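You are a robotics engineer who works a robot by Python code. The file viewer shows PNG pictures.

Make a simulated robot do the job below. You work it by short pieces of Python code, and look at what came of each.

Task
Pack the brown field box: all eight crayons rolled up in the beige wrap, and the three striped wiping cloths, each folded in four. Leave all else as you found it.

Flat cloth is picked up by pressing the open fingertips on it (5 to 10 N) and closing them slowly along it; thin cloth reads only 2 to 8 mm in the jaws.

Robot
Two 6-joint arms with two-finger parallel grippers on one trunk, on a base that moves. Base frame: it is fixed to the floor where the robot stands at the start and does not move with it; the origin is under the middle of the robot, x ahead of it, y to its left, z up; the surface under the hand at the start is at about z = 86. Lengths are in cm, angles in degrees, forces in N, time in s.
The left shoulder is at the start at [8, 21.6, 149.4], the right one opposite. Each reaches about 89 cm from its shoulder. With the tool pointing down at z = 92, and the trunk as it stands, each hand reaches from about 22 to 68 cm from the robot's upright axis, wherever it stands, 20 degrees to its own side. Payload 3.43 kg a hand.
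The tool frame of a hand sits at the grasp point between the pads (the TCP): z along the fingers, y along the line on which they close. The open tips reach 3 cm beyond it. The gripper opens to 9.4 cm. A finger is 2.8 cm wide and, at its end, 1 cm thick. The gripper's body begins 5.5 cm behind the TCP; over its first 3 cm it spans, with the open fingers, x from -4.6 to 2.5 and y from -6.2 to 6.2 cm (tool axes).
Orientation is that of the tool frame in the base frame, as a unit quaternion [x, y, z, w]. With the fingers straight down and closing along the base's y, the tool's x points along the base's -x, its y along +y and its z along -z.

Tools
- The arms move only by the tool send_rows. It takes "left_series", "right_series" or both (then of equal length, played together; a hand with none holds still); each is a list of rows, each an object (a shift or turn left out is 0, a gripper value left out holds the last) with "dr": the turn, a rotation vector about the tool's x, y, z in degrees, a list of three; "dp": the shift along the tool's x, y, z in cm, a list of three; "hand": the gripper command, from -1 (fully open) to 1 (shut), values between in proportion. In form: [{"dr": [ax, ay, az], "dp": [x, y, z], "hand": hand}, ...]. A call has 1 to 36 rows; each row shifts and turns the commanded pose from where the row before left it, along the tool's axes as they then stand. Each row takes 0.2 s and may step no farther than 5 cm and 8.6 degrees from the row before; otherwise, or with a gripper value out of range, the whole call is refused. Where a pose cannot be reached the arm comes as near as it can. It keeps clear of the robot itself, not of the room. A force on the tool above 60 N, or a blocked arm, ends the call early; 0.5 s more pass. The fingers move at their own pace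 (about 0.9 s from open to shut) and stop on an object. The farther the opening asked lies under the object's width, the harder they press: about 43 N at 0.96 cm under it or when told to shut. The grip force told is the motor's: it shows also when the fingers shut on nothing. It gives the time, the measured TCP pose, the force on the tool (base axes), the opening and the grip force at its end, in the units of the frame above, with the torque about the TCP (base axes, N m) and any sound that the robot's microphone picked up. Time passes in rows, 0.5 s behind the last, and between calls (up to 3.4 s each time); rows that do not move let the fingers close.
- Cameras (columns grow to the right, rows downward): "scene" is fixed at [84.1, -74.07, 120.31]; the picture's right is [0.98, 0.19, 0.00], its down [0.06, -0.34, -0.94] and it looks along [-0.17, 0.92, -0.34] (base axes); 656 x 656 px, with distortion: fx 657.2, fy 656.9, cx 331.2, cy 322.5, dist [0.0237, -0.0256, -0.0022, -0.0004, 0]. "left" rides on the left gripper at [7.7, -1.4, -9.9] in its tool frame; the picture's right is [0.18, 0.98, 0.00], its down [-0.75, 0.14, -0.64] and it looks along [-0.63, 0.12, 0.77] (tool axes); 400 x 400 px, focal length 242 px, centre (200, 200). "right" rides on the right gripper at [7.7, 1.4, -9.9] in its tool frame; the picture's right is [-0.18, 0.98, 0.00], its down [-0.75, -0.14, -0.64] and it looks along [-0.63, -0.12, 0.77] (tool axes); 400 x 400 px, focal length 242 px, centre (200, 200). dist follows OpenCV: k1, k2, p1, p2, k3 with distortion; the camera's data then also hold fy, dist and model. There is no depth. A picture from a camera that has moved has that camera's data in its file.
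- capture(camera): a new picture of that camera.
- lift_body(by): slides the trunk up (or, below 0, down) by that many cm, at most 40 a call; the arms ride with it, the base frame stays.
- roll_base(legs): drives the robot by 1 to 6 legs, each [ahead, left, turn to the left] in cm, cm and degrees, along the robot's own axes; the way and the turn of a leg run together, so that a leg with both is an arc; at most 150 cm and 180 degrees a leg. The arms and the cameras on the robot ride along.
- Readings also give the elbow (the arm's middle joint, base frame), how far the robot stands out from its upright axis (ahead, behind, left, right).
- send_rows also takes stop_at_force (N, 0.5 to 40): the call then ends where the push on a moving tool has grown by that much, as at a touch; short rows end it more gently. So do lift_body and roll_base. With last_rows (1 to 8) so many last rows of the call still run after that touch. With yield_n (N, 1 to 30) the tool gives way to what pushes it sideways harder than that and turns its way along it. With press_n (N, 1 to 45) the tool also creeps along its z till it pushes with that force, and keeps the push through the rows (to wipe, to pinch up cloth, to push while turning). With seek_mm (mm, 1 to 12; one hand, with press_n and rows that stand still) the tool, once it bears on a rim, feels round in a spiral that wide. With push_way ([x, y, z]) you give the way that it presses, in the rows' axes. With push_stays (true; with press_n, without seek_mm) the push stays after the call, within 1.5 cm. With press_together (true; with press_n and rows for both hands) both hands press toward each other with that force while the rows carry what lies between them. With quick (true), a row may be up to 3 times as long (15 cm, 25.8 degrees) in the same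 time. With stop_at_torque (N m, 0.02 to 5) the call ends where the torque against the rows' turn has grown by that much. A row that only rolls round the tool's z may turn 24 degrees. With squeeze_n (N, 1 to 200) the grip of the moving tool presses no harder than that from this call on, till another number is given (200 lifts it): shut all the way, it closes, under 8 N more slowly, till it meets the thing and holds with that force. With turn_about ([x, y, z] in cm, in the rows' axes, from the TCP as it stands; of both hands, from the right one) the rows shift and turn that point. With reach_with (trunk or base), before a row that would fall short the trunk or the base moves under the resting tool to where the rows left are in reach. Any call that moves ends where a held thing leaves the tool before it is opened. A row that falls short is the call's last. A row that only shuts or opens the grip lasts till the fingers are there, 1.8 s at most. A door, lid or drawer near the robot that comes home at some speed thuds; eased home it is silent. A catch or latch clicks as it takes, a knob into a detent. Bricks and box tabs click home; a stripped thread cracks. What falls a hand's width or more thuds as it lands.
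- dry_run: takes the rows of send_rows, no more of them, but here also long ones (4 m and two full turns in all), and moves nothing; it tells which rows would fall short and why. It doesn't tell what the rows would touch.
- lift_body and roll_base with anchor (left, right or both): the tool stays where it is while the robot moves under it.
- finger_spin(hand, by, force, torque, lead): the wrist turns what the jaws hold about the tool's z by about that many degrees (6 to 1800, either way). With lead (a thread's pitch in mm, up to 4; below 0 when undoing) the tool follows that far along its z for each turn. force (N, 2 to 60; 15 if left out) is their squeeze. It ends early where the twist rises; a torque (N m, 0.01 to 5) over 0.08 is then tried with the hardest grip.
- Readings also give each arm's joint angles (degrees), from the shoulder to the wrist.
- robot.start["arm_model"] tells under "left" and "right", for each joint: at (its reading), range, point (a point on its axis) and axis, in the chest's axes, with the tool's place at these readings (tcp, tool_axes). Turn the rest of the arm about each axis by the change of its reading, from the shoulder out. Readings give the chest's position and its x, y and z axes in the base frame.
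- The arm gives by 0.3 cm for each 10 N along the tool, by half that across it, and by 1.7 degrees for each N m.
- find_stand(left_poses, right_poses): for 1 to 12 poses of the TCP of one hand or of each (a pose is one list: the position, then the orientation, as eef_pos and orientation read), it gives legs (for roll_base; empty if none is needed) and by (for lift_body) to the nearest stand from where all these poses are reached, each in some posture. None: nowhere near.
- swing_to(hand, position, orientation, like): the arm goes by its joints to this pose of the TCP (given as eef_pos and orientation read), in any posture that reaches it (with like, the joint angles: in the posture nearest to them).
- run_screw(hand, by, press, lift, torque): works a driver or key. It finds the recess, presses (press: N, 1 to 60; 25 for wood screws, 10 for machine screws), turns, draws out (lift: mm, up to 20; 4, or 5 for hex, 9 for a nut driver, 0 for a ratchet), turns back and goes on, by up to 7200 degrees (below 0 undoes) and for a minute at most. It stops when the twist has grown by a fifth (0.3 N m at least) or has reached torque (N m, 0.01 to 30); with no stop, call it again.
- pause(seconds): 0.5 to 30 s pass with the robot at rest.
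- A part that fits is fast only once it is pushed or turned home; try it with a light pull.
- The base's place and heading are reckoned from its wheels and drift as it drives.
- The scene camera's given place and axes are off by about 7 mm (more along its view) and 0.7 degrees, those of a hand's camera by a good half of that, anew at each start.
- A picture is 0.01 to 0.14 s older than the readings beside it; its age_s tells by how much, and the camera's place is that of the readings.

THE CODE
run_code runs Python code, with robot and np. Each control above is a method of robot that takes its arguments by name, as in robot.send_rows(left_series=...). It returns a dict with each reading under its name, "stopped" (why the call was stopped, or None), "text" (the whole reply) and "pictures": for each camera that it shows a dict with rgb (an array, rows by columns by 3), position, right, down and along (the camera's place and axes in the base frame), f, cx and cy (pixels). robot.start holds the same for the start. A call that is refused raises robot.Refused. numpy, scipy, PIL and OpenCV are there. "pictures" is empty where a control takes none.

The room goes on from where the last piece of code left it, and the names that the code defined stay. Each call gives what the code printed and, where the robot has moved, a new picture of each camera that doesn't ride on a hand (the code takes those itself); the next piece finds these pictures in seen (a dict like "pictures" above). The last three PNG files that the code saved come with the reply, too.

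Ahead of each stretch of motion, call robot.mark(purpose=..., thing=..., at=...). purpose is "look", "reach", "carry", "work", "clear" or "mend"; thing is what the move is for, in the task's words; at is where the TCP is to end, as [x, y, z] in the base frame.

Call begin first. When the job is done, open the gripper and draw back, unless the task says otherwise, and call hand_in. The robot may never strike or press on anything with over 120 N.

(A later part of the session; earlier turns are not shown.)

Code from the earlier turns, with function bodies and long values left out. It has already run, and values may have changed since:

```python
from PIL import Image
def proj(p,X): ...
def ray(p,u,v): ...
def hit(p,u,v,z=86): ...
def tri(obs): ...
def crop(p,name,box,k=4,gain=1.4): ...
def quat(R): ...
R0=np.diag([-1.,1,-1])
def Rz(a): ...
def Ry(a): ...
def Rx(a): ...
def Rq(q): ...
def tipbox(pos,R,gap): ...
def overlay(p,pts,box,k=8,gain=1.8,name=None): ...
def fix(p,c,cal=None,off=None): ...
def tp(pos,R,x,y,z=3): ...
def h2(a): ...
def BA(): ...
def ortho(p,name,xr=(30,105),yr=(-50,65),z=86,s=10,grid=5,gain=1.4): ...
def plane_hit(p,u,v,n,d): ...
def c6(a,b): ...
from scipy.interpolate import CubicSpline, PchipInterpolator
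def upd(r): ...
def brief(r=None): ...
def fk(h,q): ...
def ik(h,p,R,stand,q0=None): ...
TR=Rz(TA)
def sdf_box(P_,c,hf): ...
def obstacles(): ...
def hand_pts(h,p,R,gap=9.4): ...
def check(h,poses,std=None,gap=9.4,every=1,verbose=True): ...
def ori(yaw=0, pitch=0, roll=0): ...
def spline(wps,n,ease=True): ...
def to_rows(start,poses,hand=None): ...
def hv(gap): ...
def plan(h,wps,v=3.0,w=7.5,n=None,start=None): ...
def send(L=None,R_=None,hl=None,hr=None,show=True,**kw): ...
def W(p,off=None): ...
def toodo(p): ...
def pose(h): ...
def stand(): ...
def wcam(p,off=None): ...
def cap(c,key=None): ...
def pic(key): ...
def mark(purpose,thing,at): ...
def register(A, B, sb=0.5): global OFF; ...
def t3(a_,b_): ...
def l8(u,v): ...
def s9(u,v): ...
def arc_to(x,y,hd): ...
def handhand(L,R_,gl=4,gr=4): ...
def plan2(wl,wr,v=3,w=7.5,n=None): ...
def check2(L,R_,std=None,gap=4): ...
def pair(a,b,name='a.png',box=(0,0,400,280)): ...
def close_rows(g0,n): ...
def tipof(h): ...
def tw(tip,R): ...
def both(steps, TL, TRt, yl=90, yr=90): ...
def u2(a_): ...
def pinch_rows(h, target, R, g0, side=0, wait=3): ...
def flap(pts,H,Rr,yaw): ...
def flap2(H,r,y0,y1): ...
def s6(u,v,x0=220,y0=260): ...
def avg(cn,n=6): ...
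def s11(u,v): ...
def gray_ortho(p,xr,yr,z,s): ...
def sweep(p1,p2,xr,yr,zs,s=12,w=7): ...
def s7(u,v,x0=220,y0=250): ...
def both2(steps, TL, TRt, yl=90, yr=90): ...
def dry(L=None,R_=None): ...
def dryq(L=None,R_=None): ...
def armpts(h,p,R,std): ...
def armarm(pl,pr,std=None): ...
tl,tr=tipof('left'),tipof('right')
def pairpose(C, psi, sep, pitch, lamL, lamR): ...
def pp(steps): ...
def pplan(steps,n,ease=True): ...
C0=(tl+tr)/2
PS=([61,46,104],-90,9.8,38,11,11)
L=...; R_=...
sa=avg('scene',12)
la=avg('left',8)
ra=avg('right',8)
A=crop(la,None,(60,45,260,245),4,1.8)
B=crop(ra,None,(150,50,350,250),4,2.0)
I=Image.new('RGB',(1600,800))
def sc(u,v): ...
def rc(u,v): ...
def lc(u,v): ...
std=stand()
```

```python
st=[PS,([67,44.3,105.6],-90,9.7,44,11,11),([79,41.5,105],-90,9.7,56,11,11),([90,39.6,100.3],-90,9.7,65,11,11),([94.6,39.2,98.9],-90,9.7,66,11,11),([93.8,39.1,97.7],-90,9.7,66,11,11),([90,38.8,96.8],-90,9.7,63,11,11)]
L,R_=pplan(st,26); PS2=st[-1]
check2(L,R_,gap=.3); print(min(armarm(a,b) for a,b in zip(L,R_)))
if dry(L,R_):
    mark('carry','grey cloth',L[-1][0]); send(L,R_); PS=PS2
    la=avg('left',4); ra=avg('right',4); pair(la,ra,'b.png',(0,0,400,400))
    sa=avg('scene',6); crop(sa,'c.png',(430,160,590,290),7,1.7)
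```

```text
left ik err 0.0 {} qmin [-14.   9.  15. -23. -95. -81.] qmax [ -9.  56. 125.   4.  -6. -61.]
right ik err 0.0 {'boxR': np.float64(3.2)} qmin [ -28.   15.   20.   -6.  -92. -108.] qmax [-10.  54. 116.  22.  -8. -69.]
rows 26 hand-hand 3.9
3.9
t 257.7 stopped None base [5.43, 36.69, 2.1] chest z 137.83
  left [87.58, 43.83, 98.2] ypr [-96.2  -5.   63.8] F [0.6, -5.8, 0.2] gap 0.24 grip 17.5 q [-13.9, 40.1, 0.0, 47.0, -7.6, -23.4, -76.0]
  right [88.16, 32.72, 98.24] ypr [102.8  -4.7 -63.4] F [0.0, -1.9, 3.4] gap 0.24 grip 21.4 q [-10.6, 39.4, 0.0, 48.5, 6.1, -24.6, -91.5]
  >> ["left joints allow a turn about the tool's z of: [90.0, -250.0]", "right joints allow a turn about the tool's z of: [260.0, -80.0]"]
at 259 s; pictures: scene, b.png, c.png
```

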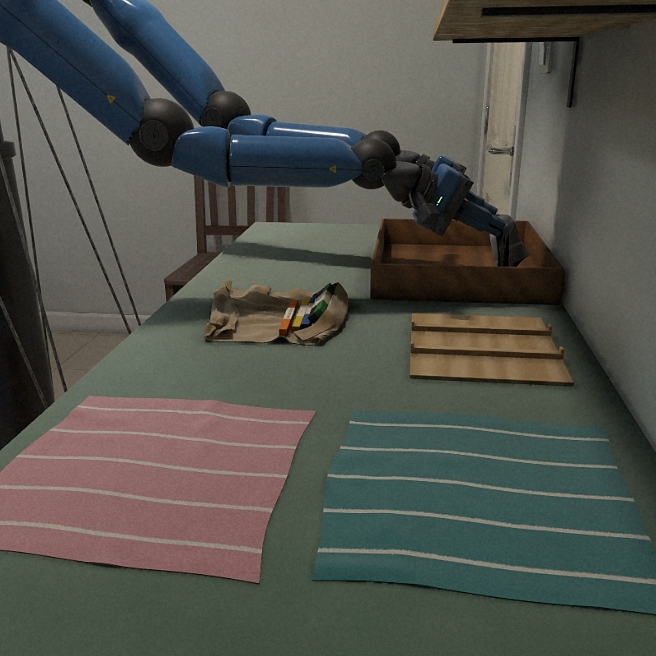

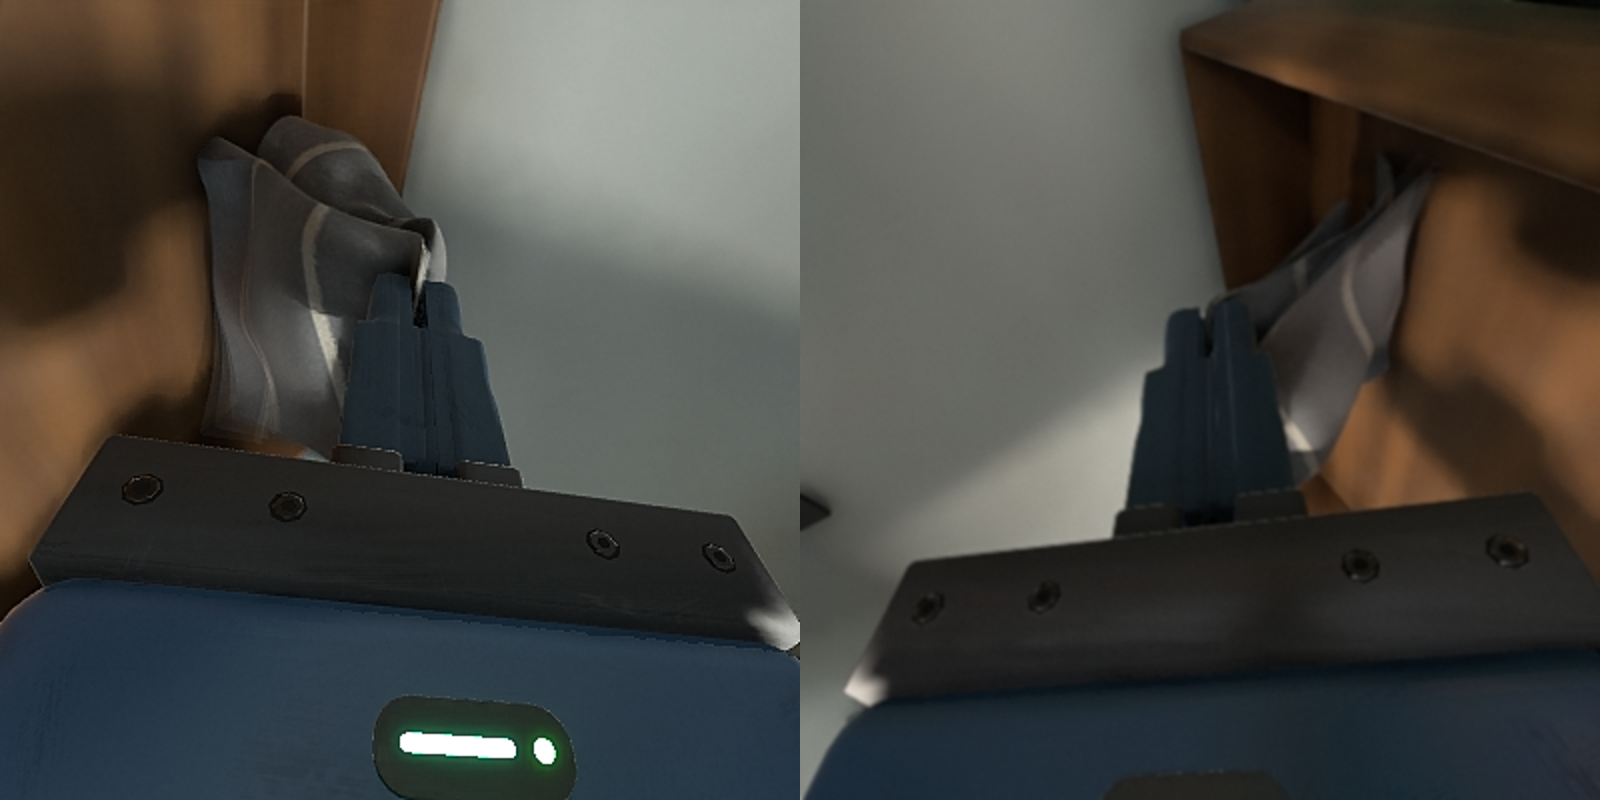

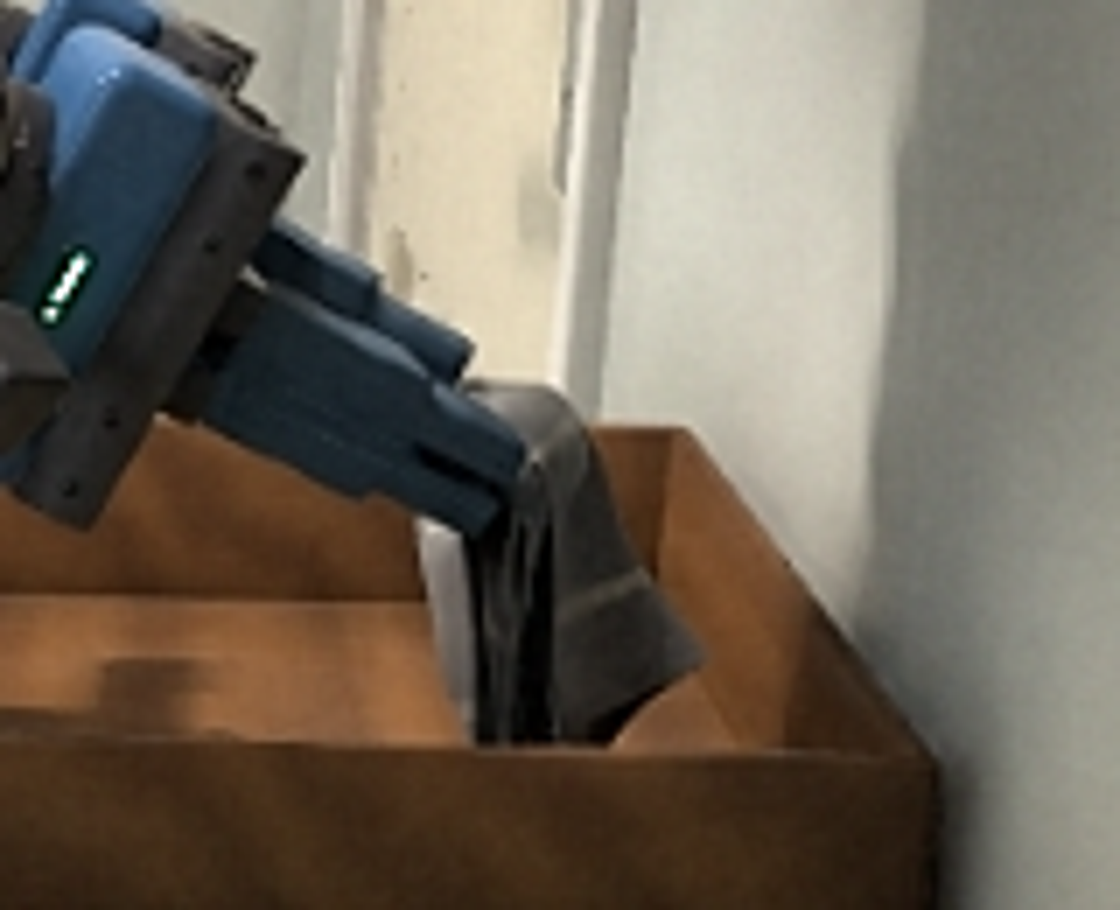

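```python
print([hit(la,u,v,86.55).round(1) for u,v in [(100,78),(105,130),(102,216)]],[hit(ra,u,v,86.55).round(1) for u,v in [(318,85),(292,188)]],tipof('left'),tipof('right'))
crop(la,'b.png',(70,40,250,240),5,2.2)
st=[PS,([87,38.6,95.0],-90,9.7,58,11,11),([83,38.3,91.5],-90,9.7,48,11,11),([80,38.1,88.9],-90,9.7,37,11,11),([79,38.0,88.2],-90,9.7,33,11,11)]
L,R_=pplan(st,14); PS2=st[-1]
check2(L,R_,gap=2.6); print(dryq(L,R_))
```

```text
[array([92.1, 44.2, 86.6]), array([92.2, 39.6, 86.6]), array([90.7, 28.7, 86.6])] [array([92.2, 33.1, 86.6]), array([92.2, 44.9, 86.6])] [89.76439681 43.80953133 96.88064696] [90.32967538 33.81148426 96.90035169]
left ik err 0.0 {'boxF': np.float64(-0.1), 'table': np.float64(2.0)} qmin [-15.  32.  49.  -6. -58. -78.] qmax [-14.  39.  61.   2. -25. -77.]
right ik err 0.0 {'boxF': np.float64(-0.1), 'boxR': np.float64(1.2), 'table': np.float64(2.0)} qmin [-11.  31.  50.   5. -60. -92.] qmax [-11.  39.  62.   7. -26. -85.]
rows 14 hand-hand 3.9
['every row is in reach']
at 259 s; pictures: scene, b.png
```

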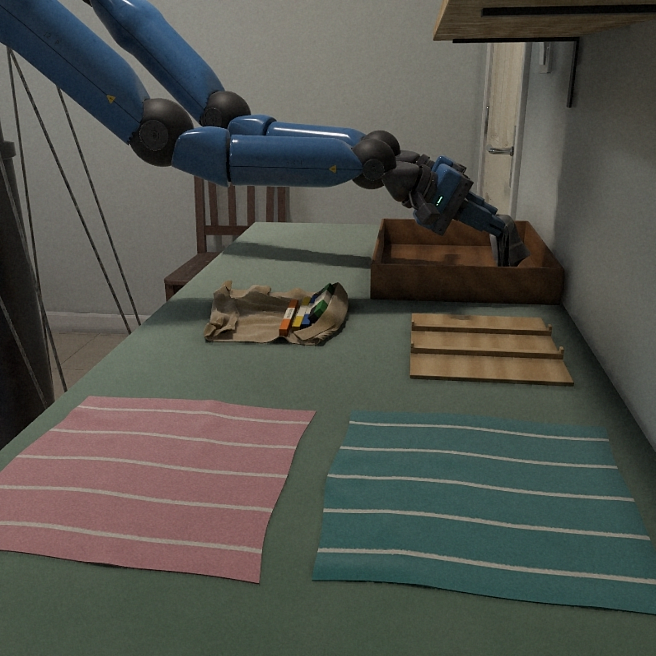

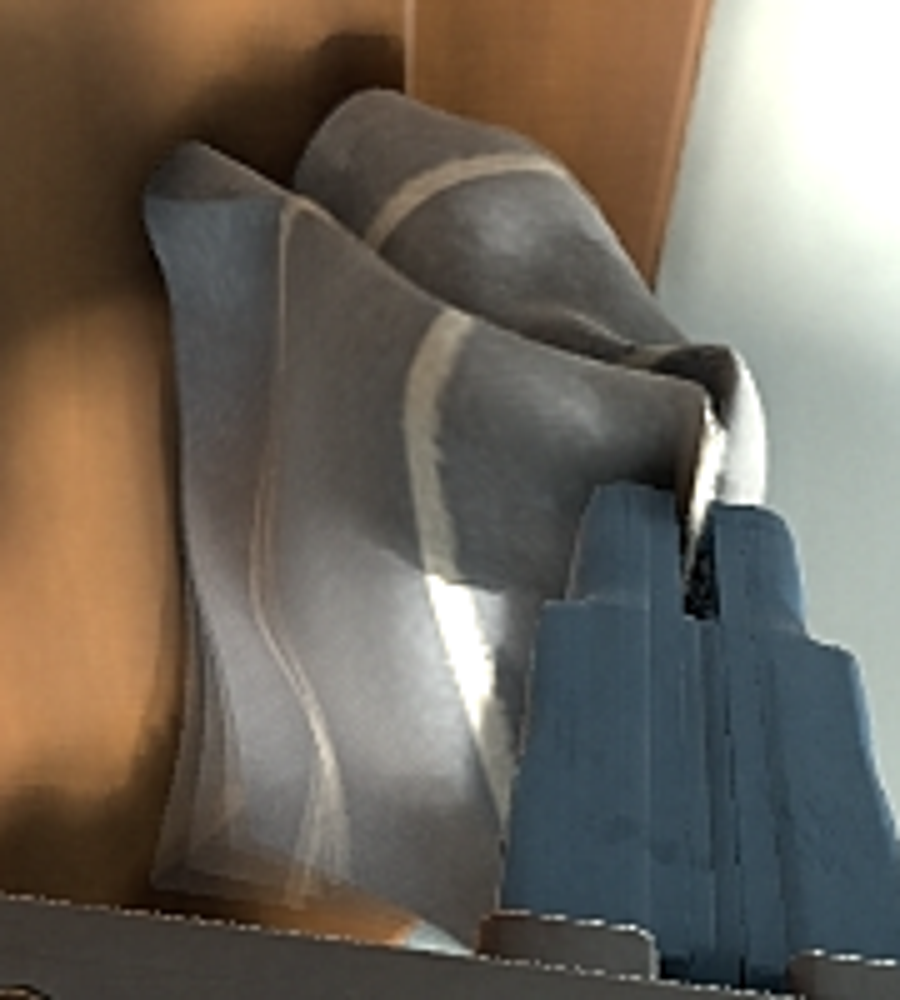

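```python
st=[PS,([87,38.9,95.0],-90,9.7,56,11,11),([83.5,39,91.8],-90,9.7,42,11,11),([81,39,89.0],-90,9.7,28,11,11),([80.2,39.0,88.1],-90,9.7,23,11,11)]
L,R_=pplan(st,15); PS2=st[-1]
check2(L,R_,gap=2.6)
if dry(L,R_):
    mark('carry','grey cloth',L[-1][0]); send(L,R_); PS=PS2
    la=avg('left',4); ra=avg('right',4); pair(la,ra,'b.png',(0,0,400,400))
    sa=avg('scene',6); crop(sa,'c.png',(360,160,590,310),5,1.7)
```

```text
left ik err 0.0 {'boxF': np.float64(1.6), 'table': np.float64(2.4)} qmin [-14.  35.  44.  -6. -63. -80.] qmax [-13.  44.  58.   6. -26. -77.]
right ik err 0.0 {'boxF': np.float64(1.6), 'boxR': np.float64(2.4), 'table': np.float64(2.4)} qmin [-11.  35.  43.   5. -63. -91.] qmax [-11.  44.  58.   8. -26. -85.]
rows 15 hand-hand 3.9
t 262.3 stopped None base [5.43, 36.69, 2.1] chest z 137.83
  left [79.09, 44.18, 90.8] ypr [-90.7 -10.   23.2] F [-0.6, -2.3, -0.6] gap 0.24 grip 17.5 q [-12.6, 43.1, 0.0, 45.4, 5.7, -63.8, -79.4]
  right [79.8, 33.16, 90.72] ypr [ 97.6 -10.4 -23.3] F [0.5, -0.4, -0.5] gap 0.24 grip 21.7 q [-11.0, 43.8, 0.0, 43.9, 8.3, -63.5, -84.8]
  >> ["left joints allow a turn about the tool's z of: [90.0, -250.0]", "right joints allow a turn about the tool's z of: [250.0, -80.0]"]
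at 262 s; pictures: scene, b.png, c.png
```

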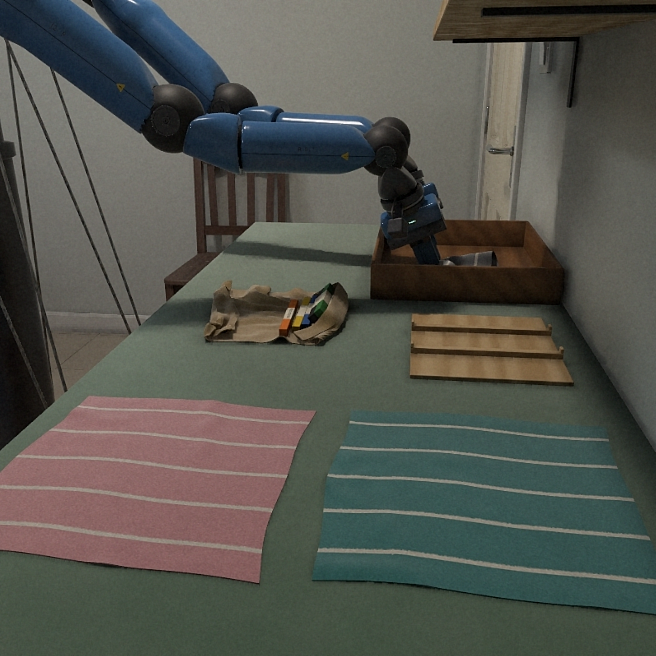

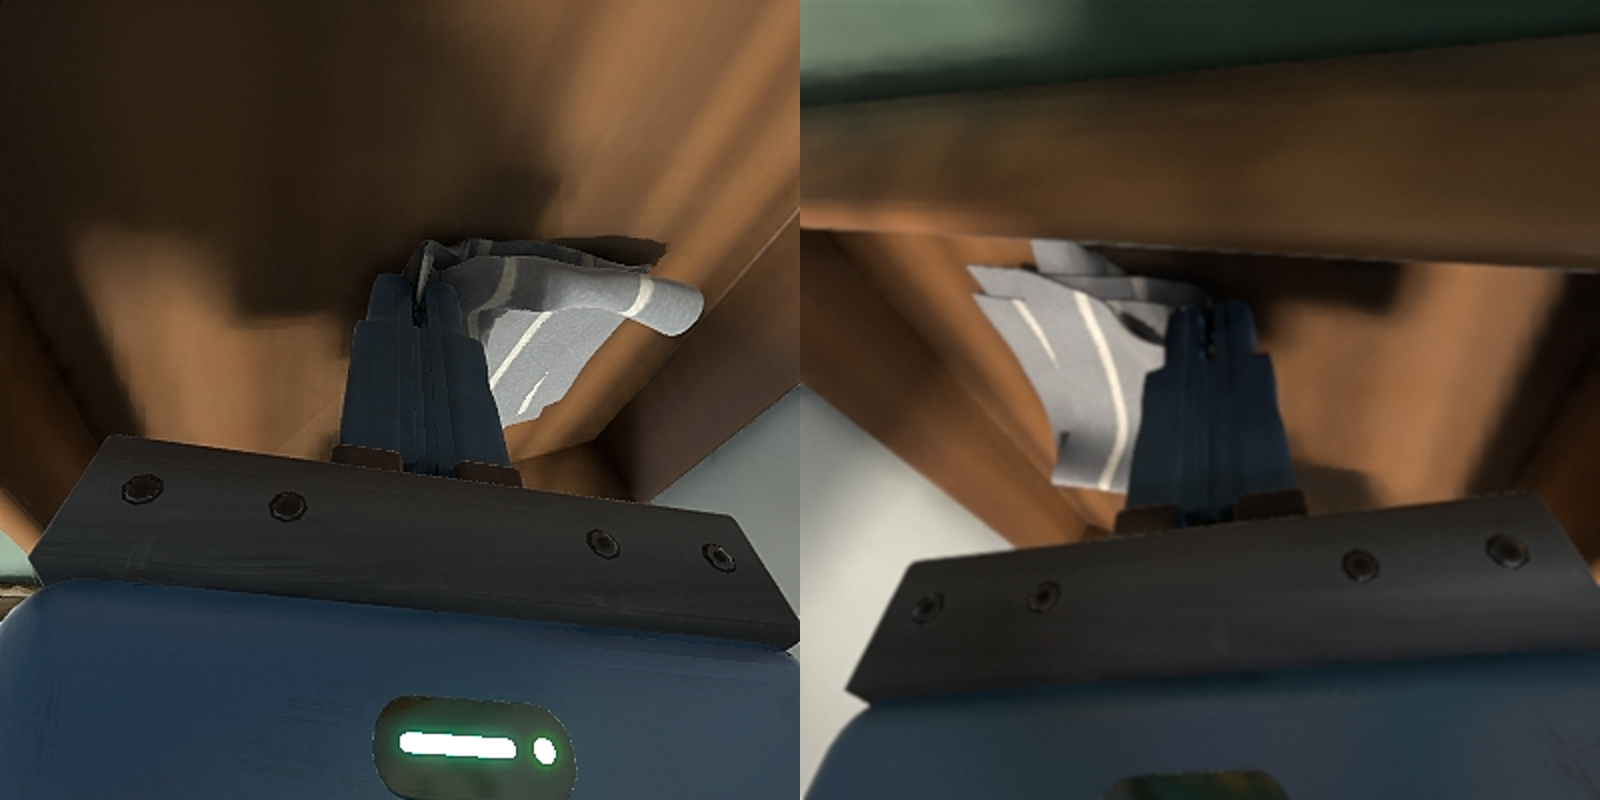

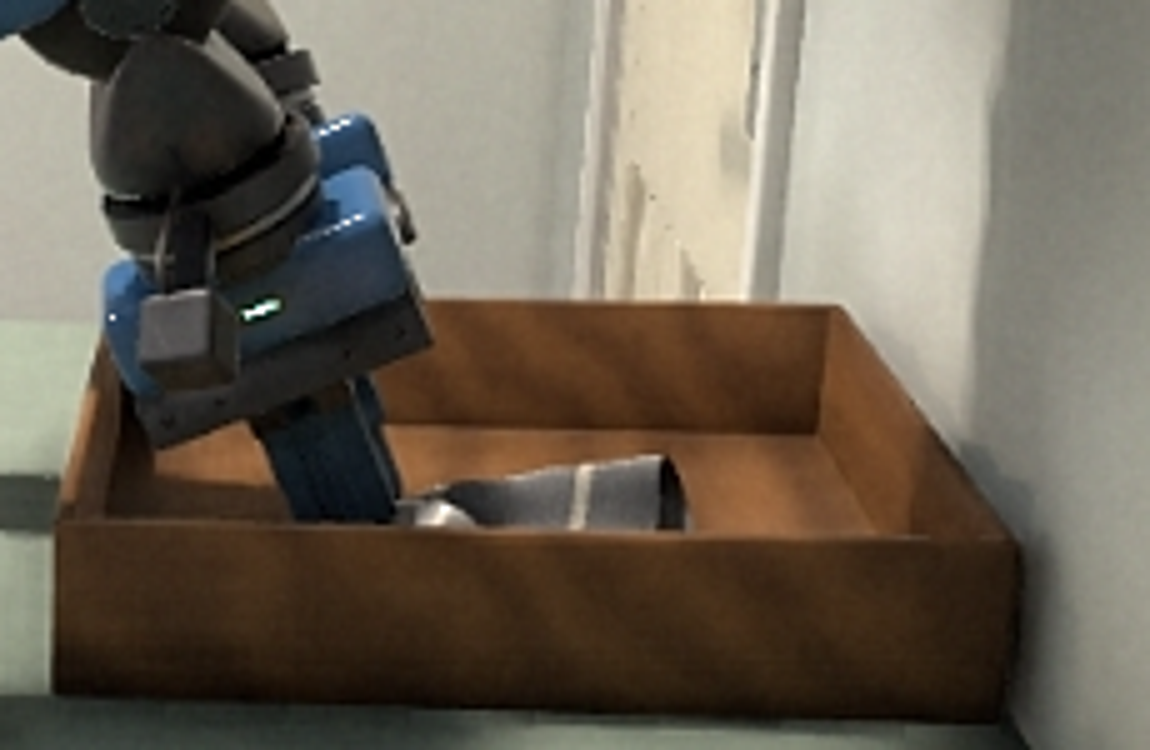

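```python
L1,R1=pplan([PS,([80.0,39,88.3],-90,9.7,22,11,11)],4,False)
st=[([80.0,39,88.3],-90,9.7,22,11,11),([77.4,39,88.3],-90,9.7,14,11,11),([77.0,39,91],-90,10,16,11,11),([80,39,96],-90,12,28,9,9)]
L2,R2=pplan(st,10); L=L1+L2; R_=R1+R2
check2(L,R_,gap=2.6)
if dry(L,R_):
    mark('clear','grey cloth',L[-1][0]); send(L,R_,hl=hv(2.6),hr=hv(2.6)); PS=st[-1]
    la=avg('left',6); ra=avg('right',6); pair(la,ra,'b.png',(0,0,400,400))
    A=ortho(la,None,(72,100),(26,54),86.8,26,2,1.8); B=ortho(ra,None,(72,100),(26,54),86.8,26,2,2.0)
    I=Image.new('RGB',(A.width*2,A.height)); I.paste(A,(0,0)); I.paste(B,(A.width,0)); I.save('a.png')
    sa=avg('scene',6); crop(sa,'c.png',(360,160,590,310),5,1.7)
```

```text
left ik err 0.0 {'boxF': np.float64(1.6), 'table': np.float64(2.4)} qmin [-13.  39.  44.   2. -80. -80.] qmax [-12.  45.  66.   8. -64. -78.]
right ik err 0.0 {'boxF': np.float64(1.6), 'boxR': np.float64(2.4), 'table': np.float64(2.4)} qmin [-11.  39.  43.   5. -80. -85.] qmax [-11.  46.  66.   9. -64. -82.]
rows 14 hand-hand 3.9
t 265.7 stopped None base [5.43, 36.69, 2.1] chest z 137.83
  left [78.78, 45.09, 98.58] ypr [-91.3  -8.   28. ] F [-0.5, -1.7, -2.1] gap 2.64 grip 0.0 q [-12.7, 38.9, 0.0, 66.0, 2.6, -75.9, -78.3]
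  right [79.44, 32.13, 98.65] ypr [ 98.1  -7.8 -28.1] F [-0.1, -1.6, 0.4] gap 2.54 grip 0.1 q [-11.1, 39.0, 0.0, 66.0, 4.6, -76.2, -83.0]
  >> ["left joints allow a turn about the tool's z of: [90.0, -250.0]", "right joints allow a turn about the tool's z of: [250.0, -90.0]"]
at 266 s; pictures: scene, b.png, a.png, c.png
```

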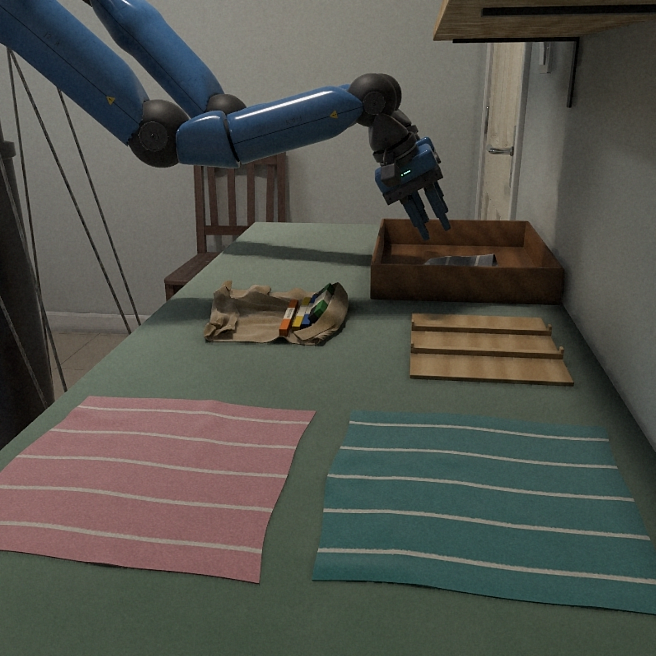

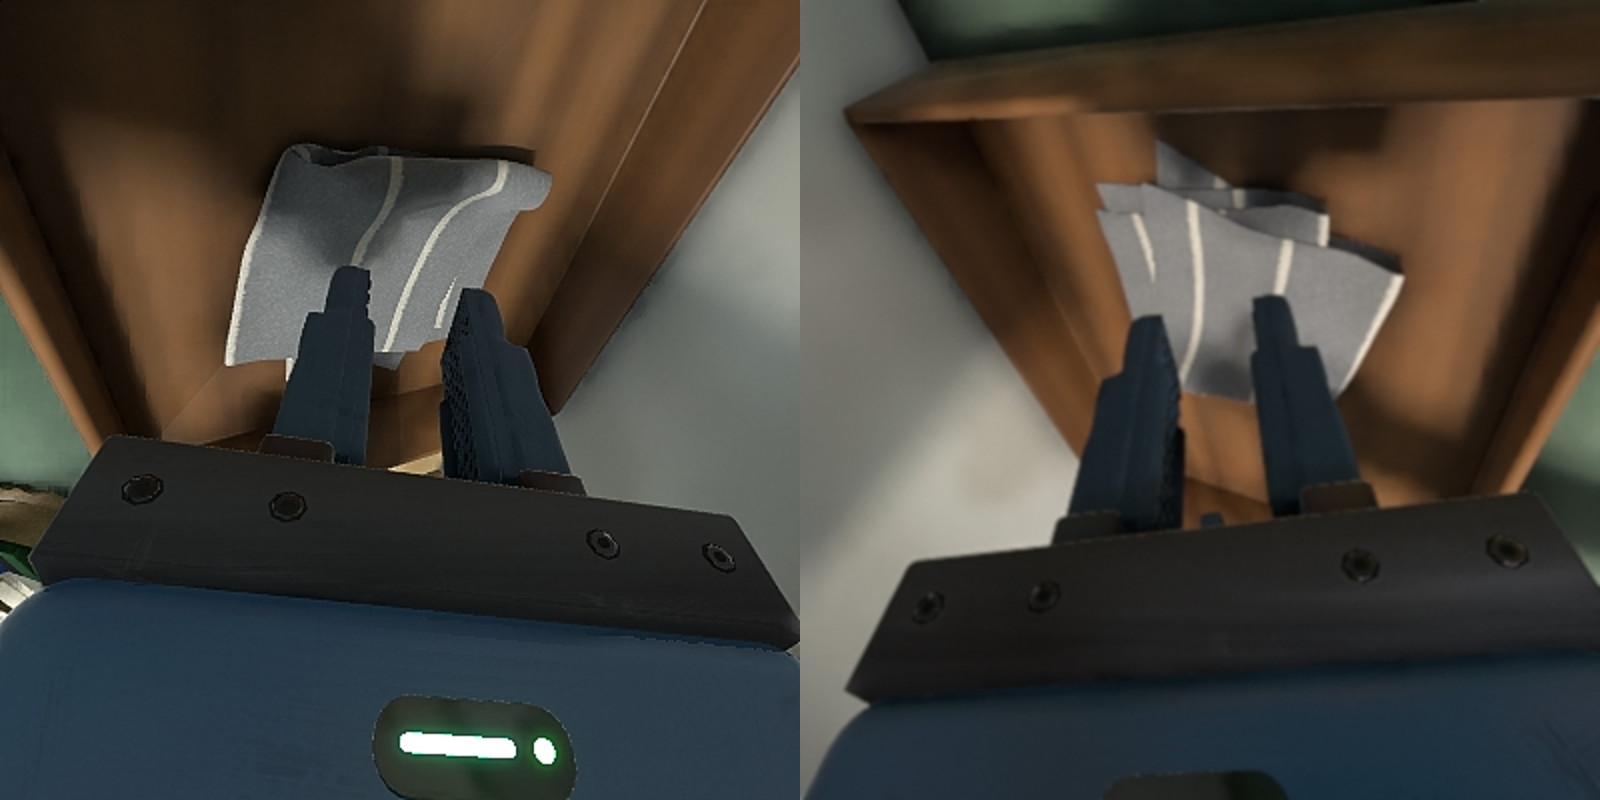

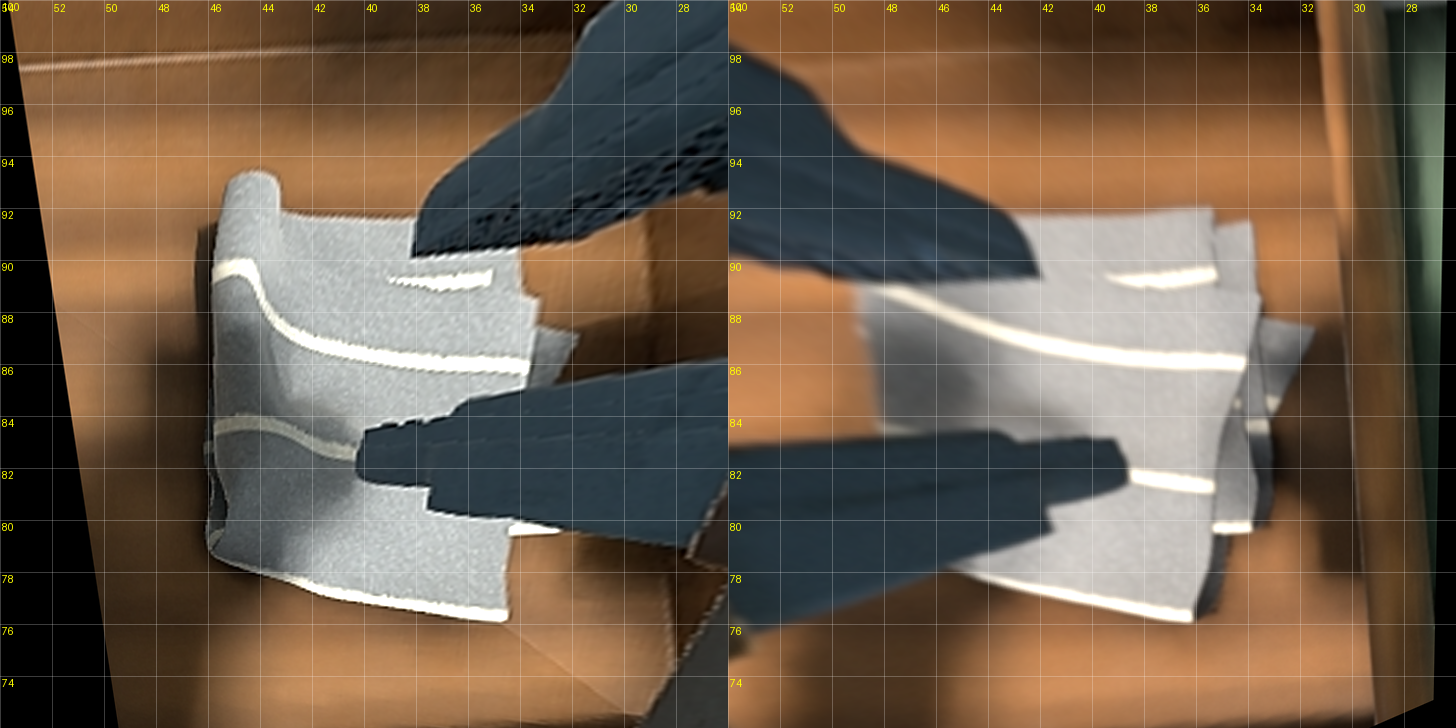

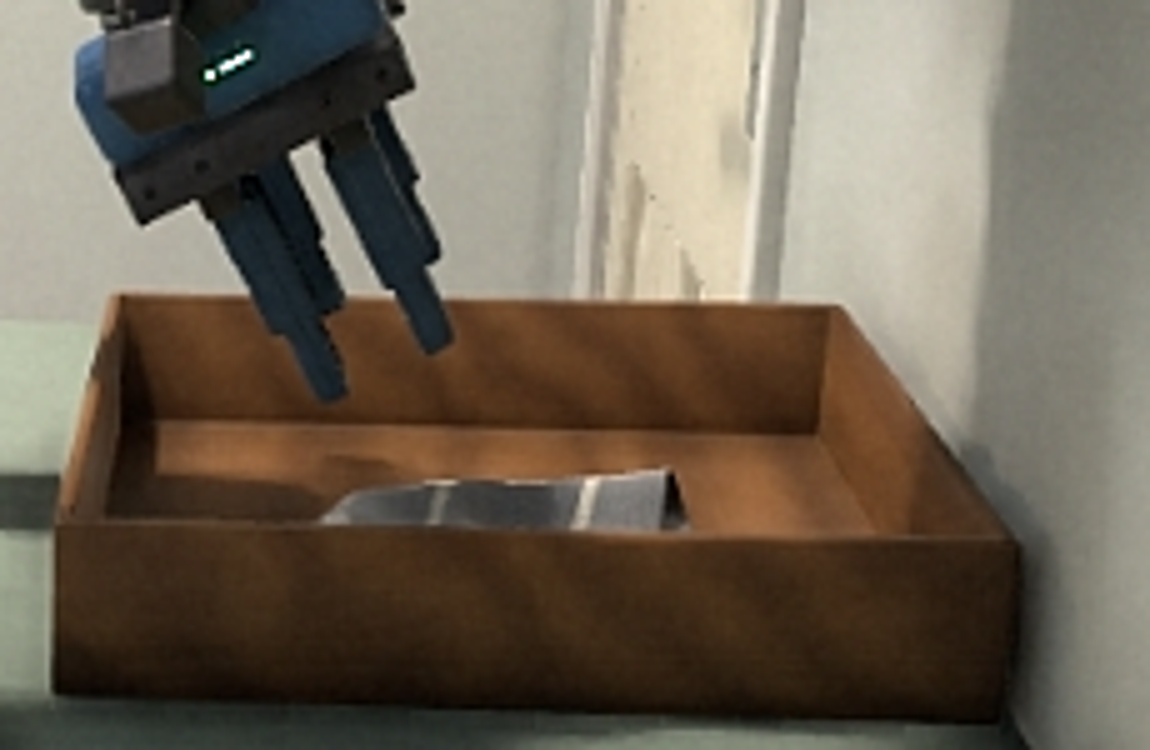

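```python
RLs=lambda p:TR@Ry(-p)@Rz(-90)@Ry(-4)@R0
wl=[tw([85.5,42.5,92],RLs(40)),tw([87.3,42.0,88.9],RLs(44)),tw([87.3,44.5,88.5],RLs(44)),tw([87.0,48,88.4],RLs(44)),tw([85.5,49.5,92],RLs(41)),tw([78,48,97],RLs(30))]
wr=[tw([74,22,98.5],ori(90,24)),tw([62,9,97],ori(90,16))]
L=plan('left',wl,n=22); R_=plan('right',wr,n=14); R_=R_+[R_[-1]]*8
check2(L,R_,gap=.3); print(min(armarm(a,b) for a,b in zip(L,R_)))
if dry(L,R_):
    mark('work','grey cloth',L[11][0]); send(L,R_,hl=1)
    la=avg('left',6); ra=avg('right',6); cap('right','w1r'); pair(la,ra,'b.png',(0,0,400,400))
    A=ortho(la,None,(72,100),(26,54),86.8,26,2,1.8); B=ortho(ra,None,(42,70),(1,33),86.8,26,2,1.6)
    I=Image.new('RGB',(A.width+B.width,A.height)); I.paste(A,(0,0)); I.paste(B,(A.width,0)); I.save('a.png')
    sa=avg('scene',6); crop(sa,'c.png',(190,200,590,360),4,1.7)
```

```text
left ik err 7.72 {'shelf': np.float64(2.4), 'table': np.float64(2.7)} qmin [-17.  39.   2. -20. -74. -78.] qmax [-11.  72.  64.   2. -20. -59.]
right ik err 0.0 {} qmin [ -11.   17.   68.   -1. -110. -101.] qmax [ 12.  38. 109.   4. -78. -83.]
rows 22 hand-hand 6.1
6.1
left hand would fall short: row 10 (row 10: the arm is stretched; short by 0.3 cm and 0.0 degrees; another posture of the arm reaches the last pose; with reach_with the robot looks for a place from which the rows are in reach)
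at 266 s; pictures: scene
```

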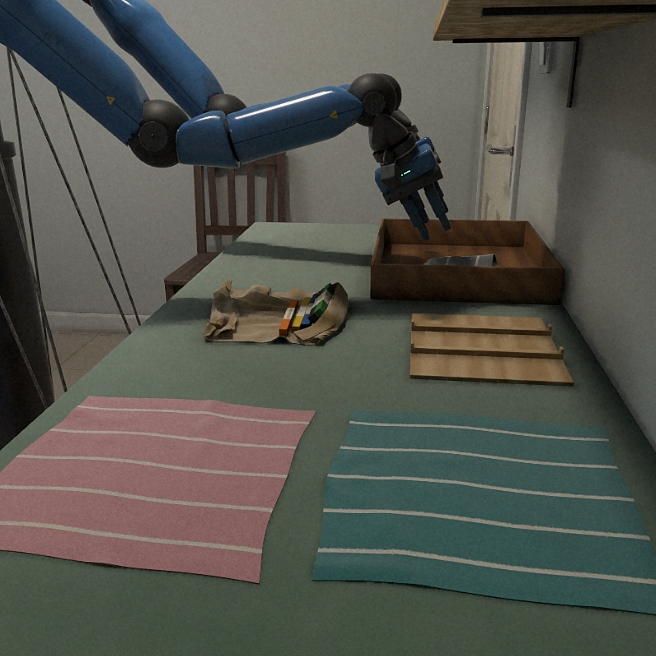

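```python
RLs=lambda p:TR@Ry(-p)@Rz(-90)@Ry(-12)@R0
wl=[tw([84.5,42.5,92],RLs(40)),tw([86,42.0,89.1],RLs(44)),tw([86,44.5,88.7],RLs(44)),tw([85.8,48,88.6],RLs(44)),tw([84.5,49.5,92],RLs(41)),tw([78,48,97],RLs(30))]
L=plan('left',wl,n=22)
check2(L,R_,gap=.3); print(min(armarm(a,b) for a,b in zip(L,R_)))
if dry(L,R_):
    mark('work','grey cloth',L[11][0]); send(L,R_,hl=1)
    la=avg('left',6); ra=avg('right',6); cap('right','w1r'); pair(la,ra,'b.png',(0,0,400,400))
    A=ortho(la,None,(72,100),(26,54),86.8,26,2,1.8); B=ortho(ra,None,(42,70),(1,33),86.8,26,2,1.6)
    I=Image.new('RGB',(A.width+B.width,A.height)); I.paste(A,(0,0)); I.paste(B,(A.width,0)); I.save('a.png')
    sa=avg('scene',6); crop(sa,'c.png',(190,200,590,360),4,1.7)
```

```text
left ik err 0.0 {'boxF': np.float64(3.4), 'boxL': np.float64(3.9), 'table': np.float64(2.7)} qmin [-15.  33.  36.   1. -78. -89.] qmax [ -7.  44.  76.   8. -35. -78.]
right ik err 0.0 {} qmin [ -11.   17.   68.   -1. -110. -101.] qmax [ 12.  38. 109.   4. -78. -83.]
rows 22 hand-hand 6.2
6.2
t 270.5 stopped None base [5.43, 36.69, 2.1] chest z 137.83
  left [76.94, 48.08, 99.55] ypr [-92.5 -10.2  30.8] F [0.3, -1.2, -0.8] gap 0.0 grip 3.1 q [-9.2, 33.2, 0.0, 76.7, 6.4, -78.2, -81.9]
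  right [61.29, 8.83, 99.74] ypr [ 93.2   0.  -16.2] F [0.9, -0.8, -0.5] gap 2.54 grip 0.1 q [11.4, 16.3, 0.0, 109.0, 3.7, -109.4, -101.0]
  >> ["left joints allow a turn about the tool's z of: [90.0, -250.0]", "right joints allow a turn about the tool's z of: [270.0, -70.0]"]
at 271 s; pictures: scene, b.png, a.png, c.png
```

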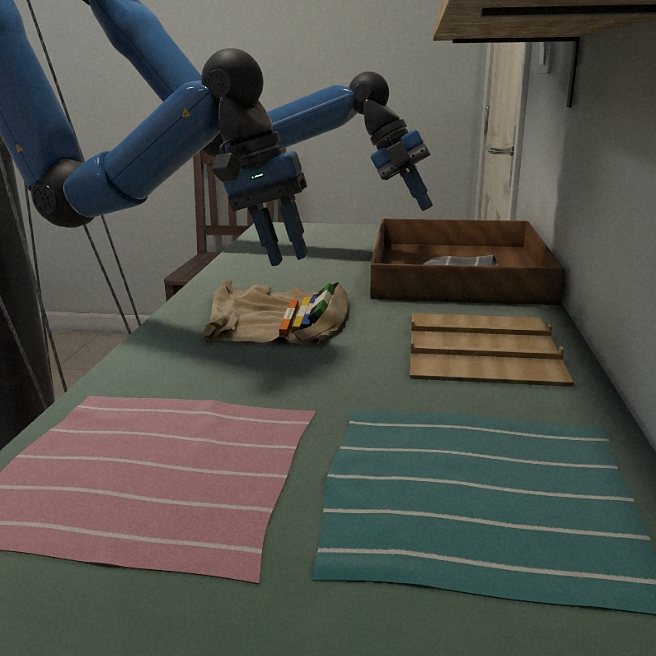

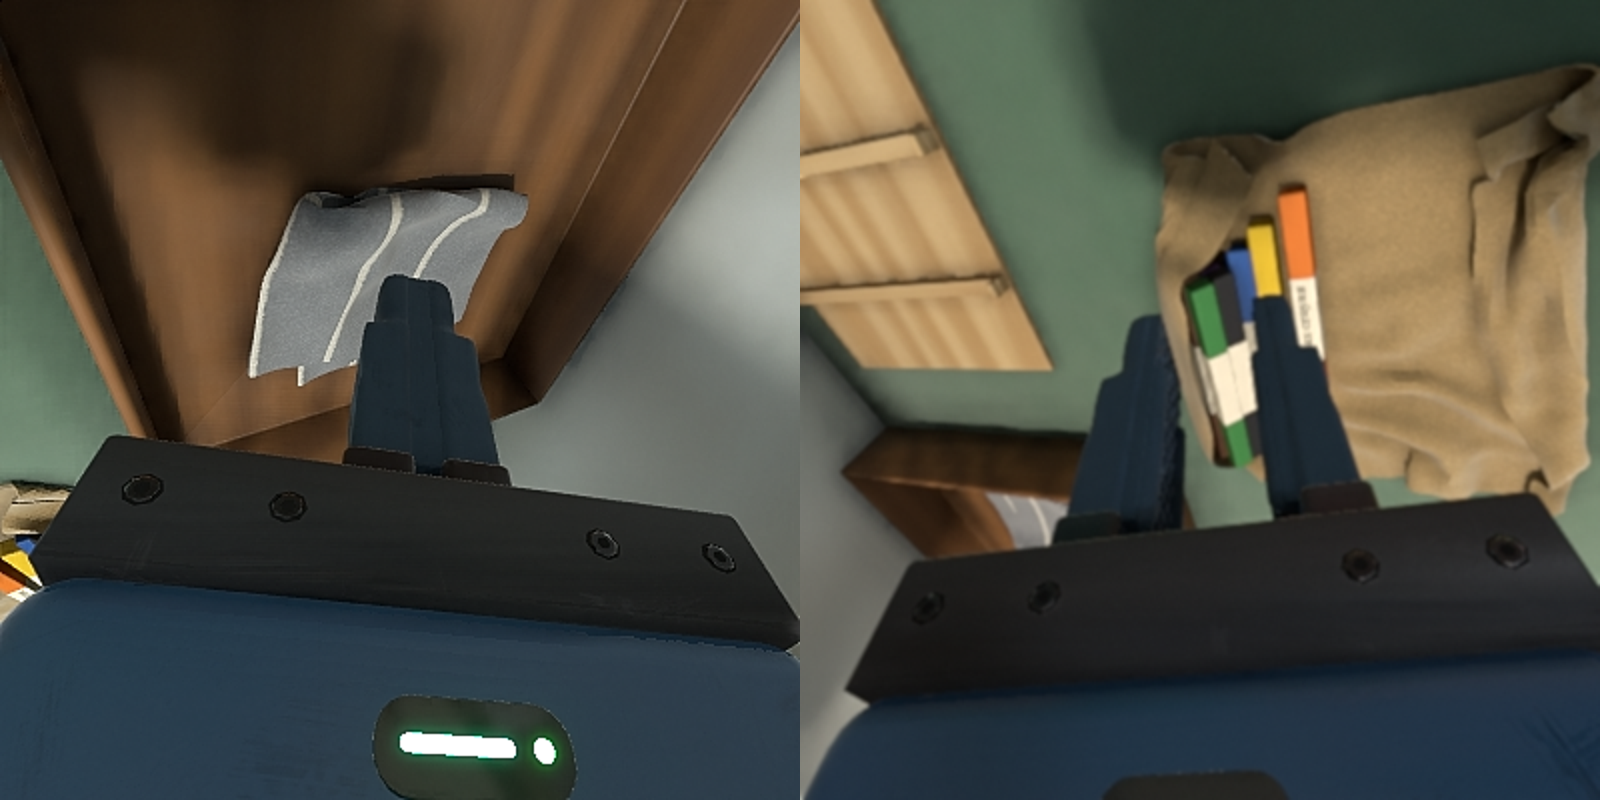

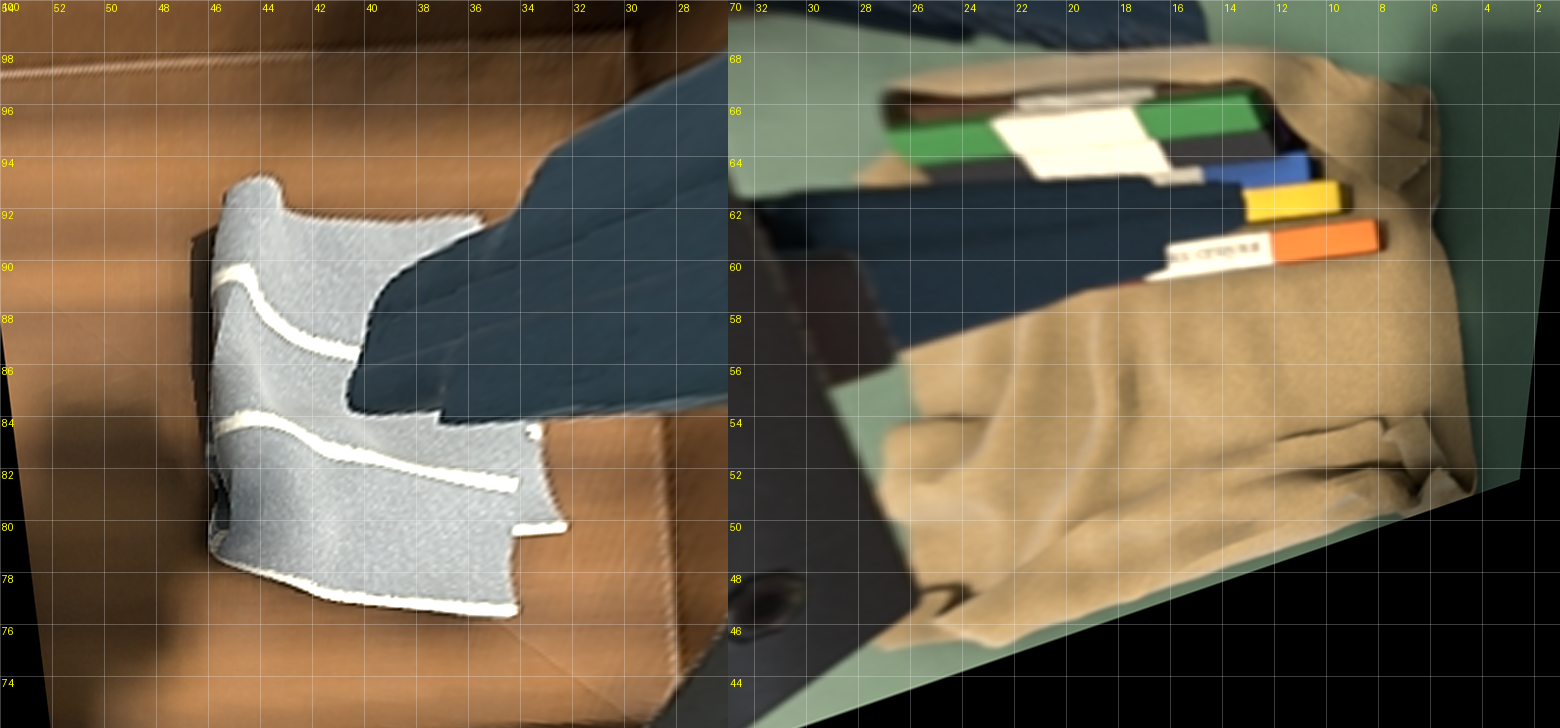

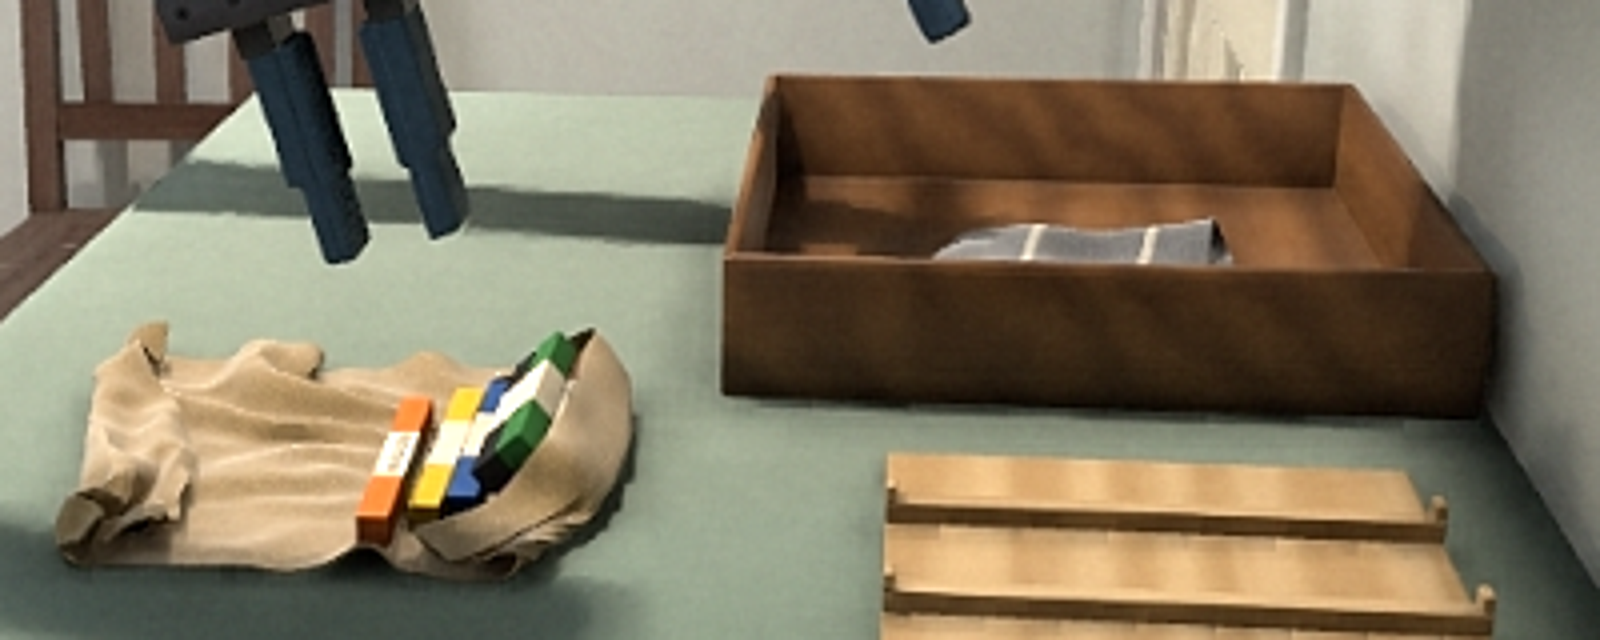

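```python
Rp=ori(92,0)
wr=[tw([62,6.5,91.5],ori(92,6)),tw([61.95,6.0,88.0],Rp),tw([61.95,6.0,86.85],Rp)]
wl=[tw([68,37,97.5],ori(-90,22)),tw([62,29,94],ori(-90,10))]
L,R_=plan2(wl,wr,v=2.5)
check2(L,R_,gap=2.6); print(min(armarm(a,b) for a,b in zip(L,R_)))
if dry(L,R_):
    mark('reach','crayons',R_[-1][0]); send(L,R_,hl=hv(2.8),hr=1)
    la=avg('left',6); ra=avg('right',6); cap('left','w2l'); cap('right','w2r'); pair(la,ra,'b.png',(0,0,400,300))
    sa=avg('scene',6); crop(sa,'c.png',(190,260,370,360),8,1.5)
```

```text
left ik err 0.0 {} qmin [ -35.   30.   76.  -10. -102.  -80.] qmax [-11.  34.  86.   5. -80. -55.]
right ik err 0.0 {'table': np.float64(2.4)} qmin [  12.   17.   83.   -0. -109. -107.] qmax [  13.   23.  108.    4. -105. -102.]
rows 13 hand-hand 13.6
11.9
t 273.6 stopped None base [5.43, 36.69, 2.1] chest z 137.83
  left [61.85, 28.71, 96.92] ypr [-86.4   0.3  10.1] F [0.1, -2.3, 0.0] gap 2.81 grip 0.1 q [-35.5, 33.9, 0.0, 75.9, -6.4, -101.9, -54.6]
  right [62.25, 5.74, 89.83] ypr [95.2 -0.1 -0.2] F [2.1, -0.7, 1.4] gap 0.0 grip 33.6 q [13.4, 22.3, 0.0, 82.8, 0.1, -104.8, -106.6]
  >> ["left joints allow a turn about the tool's z of: [110.0, -220.0]", "right joints allow a turn about the tool's z of: [270.0, -60.0]"]
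at 274 s; pictures: scene, b.png, c.png
```

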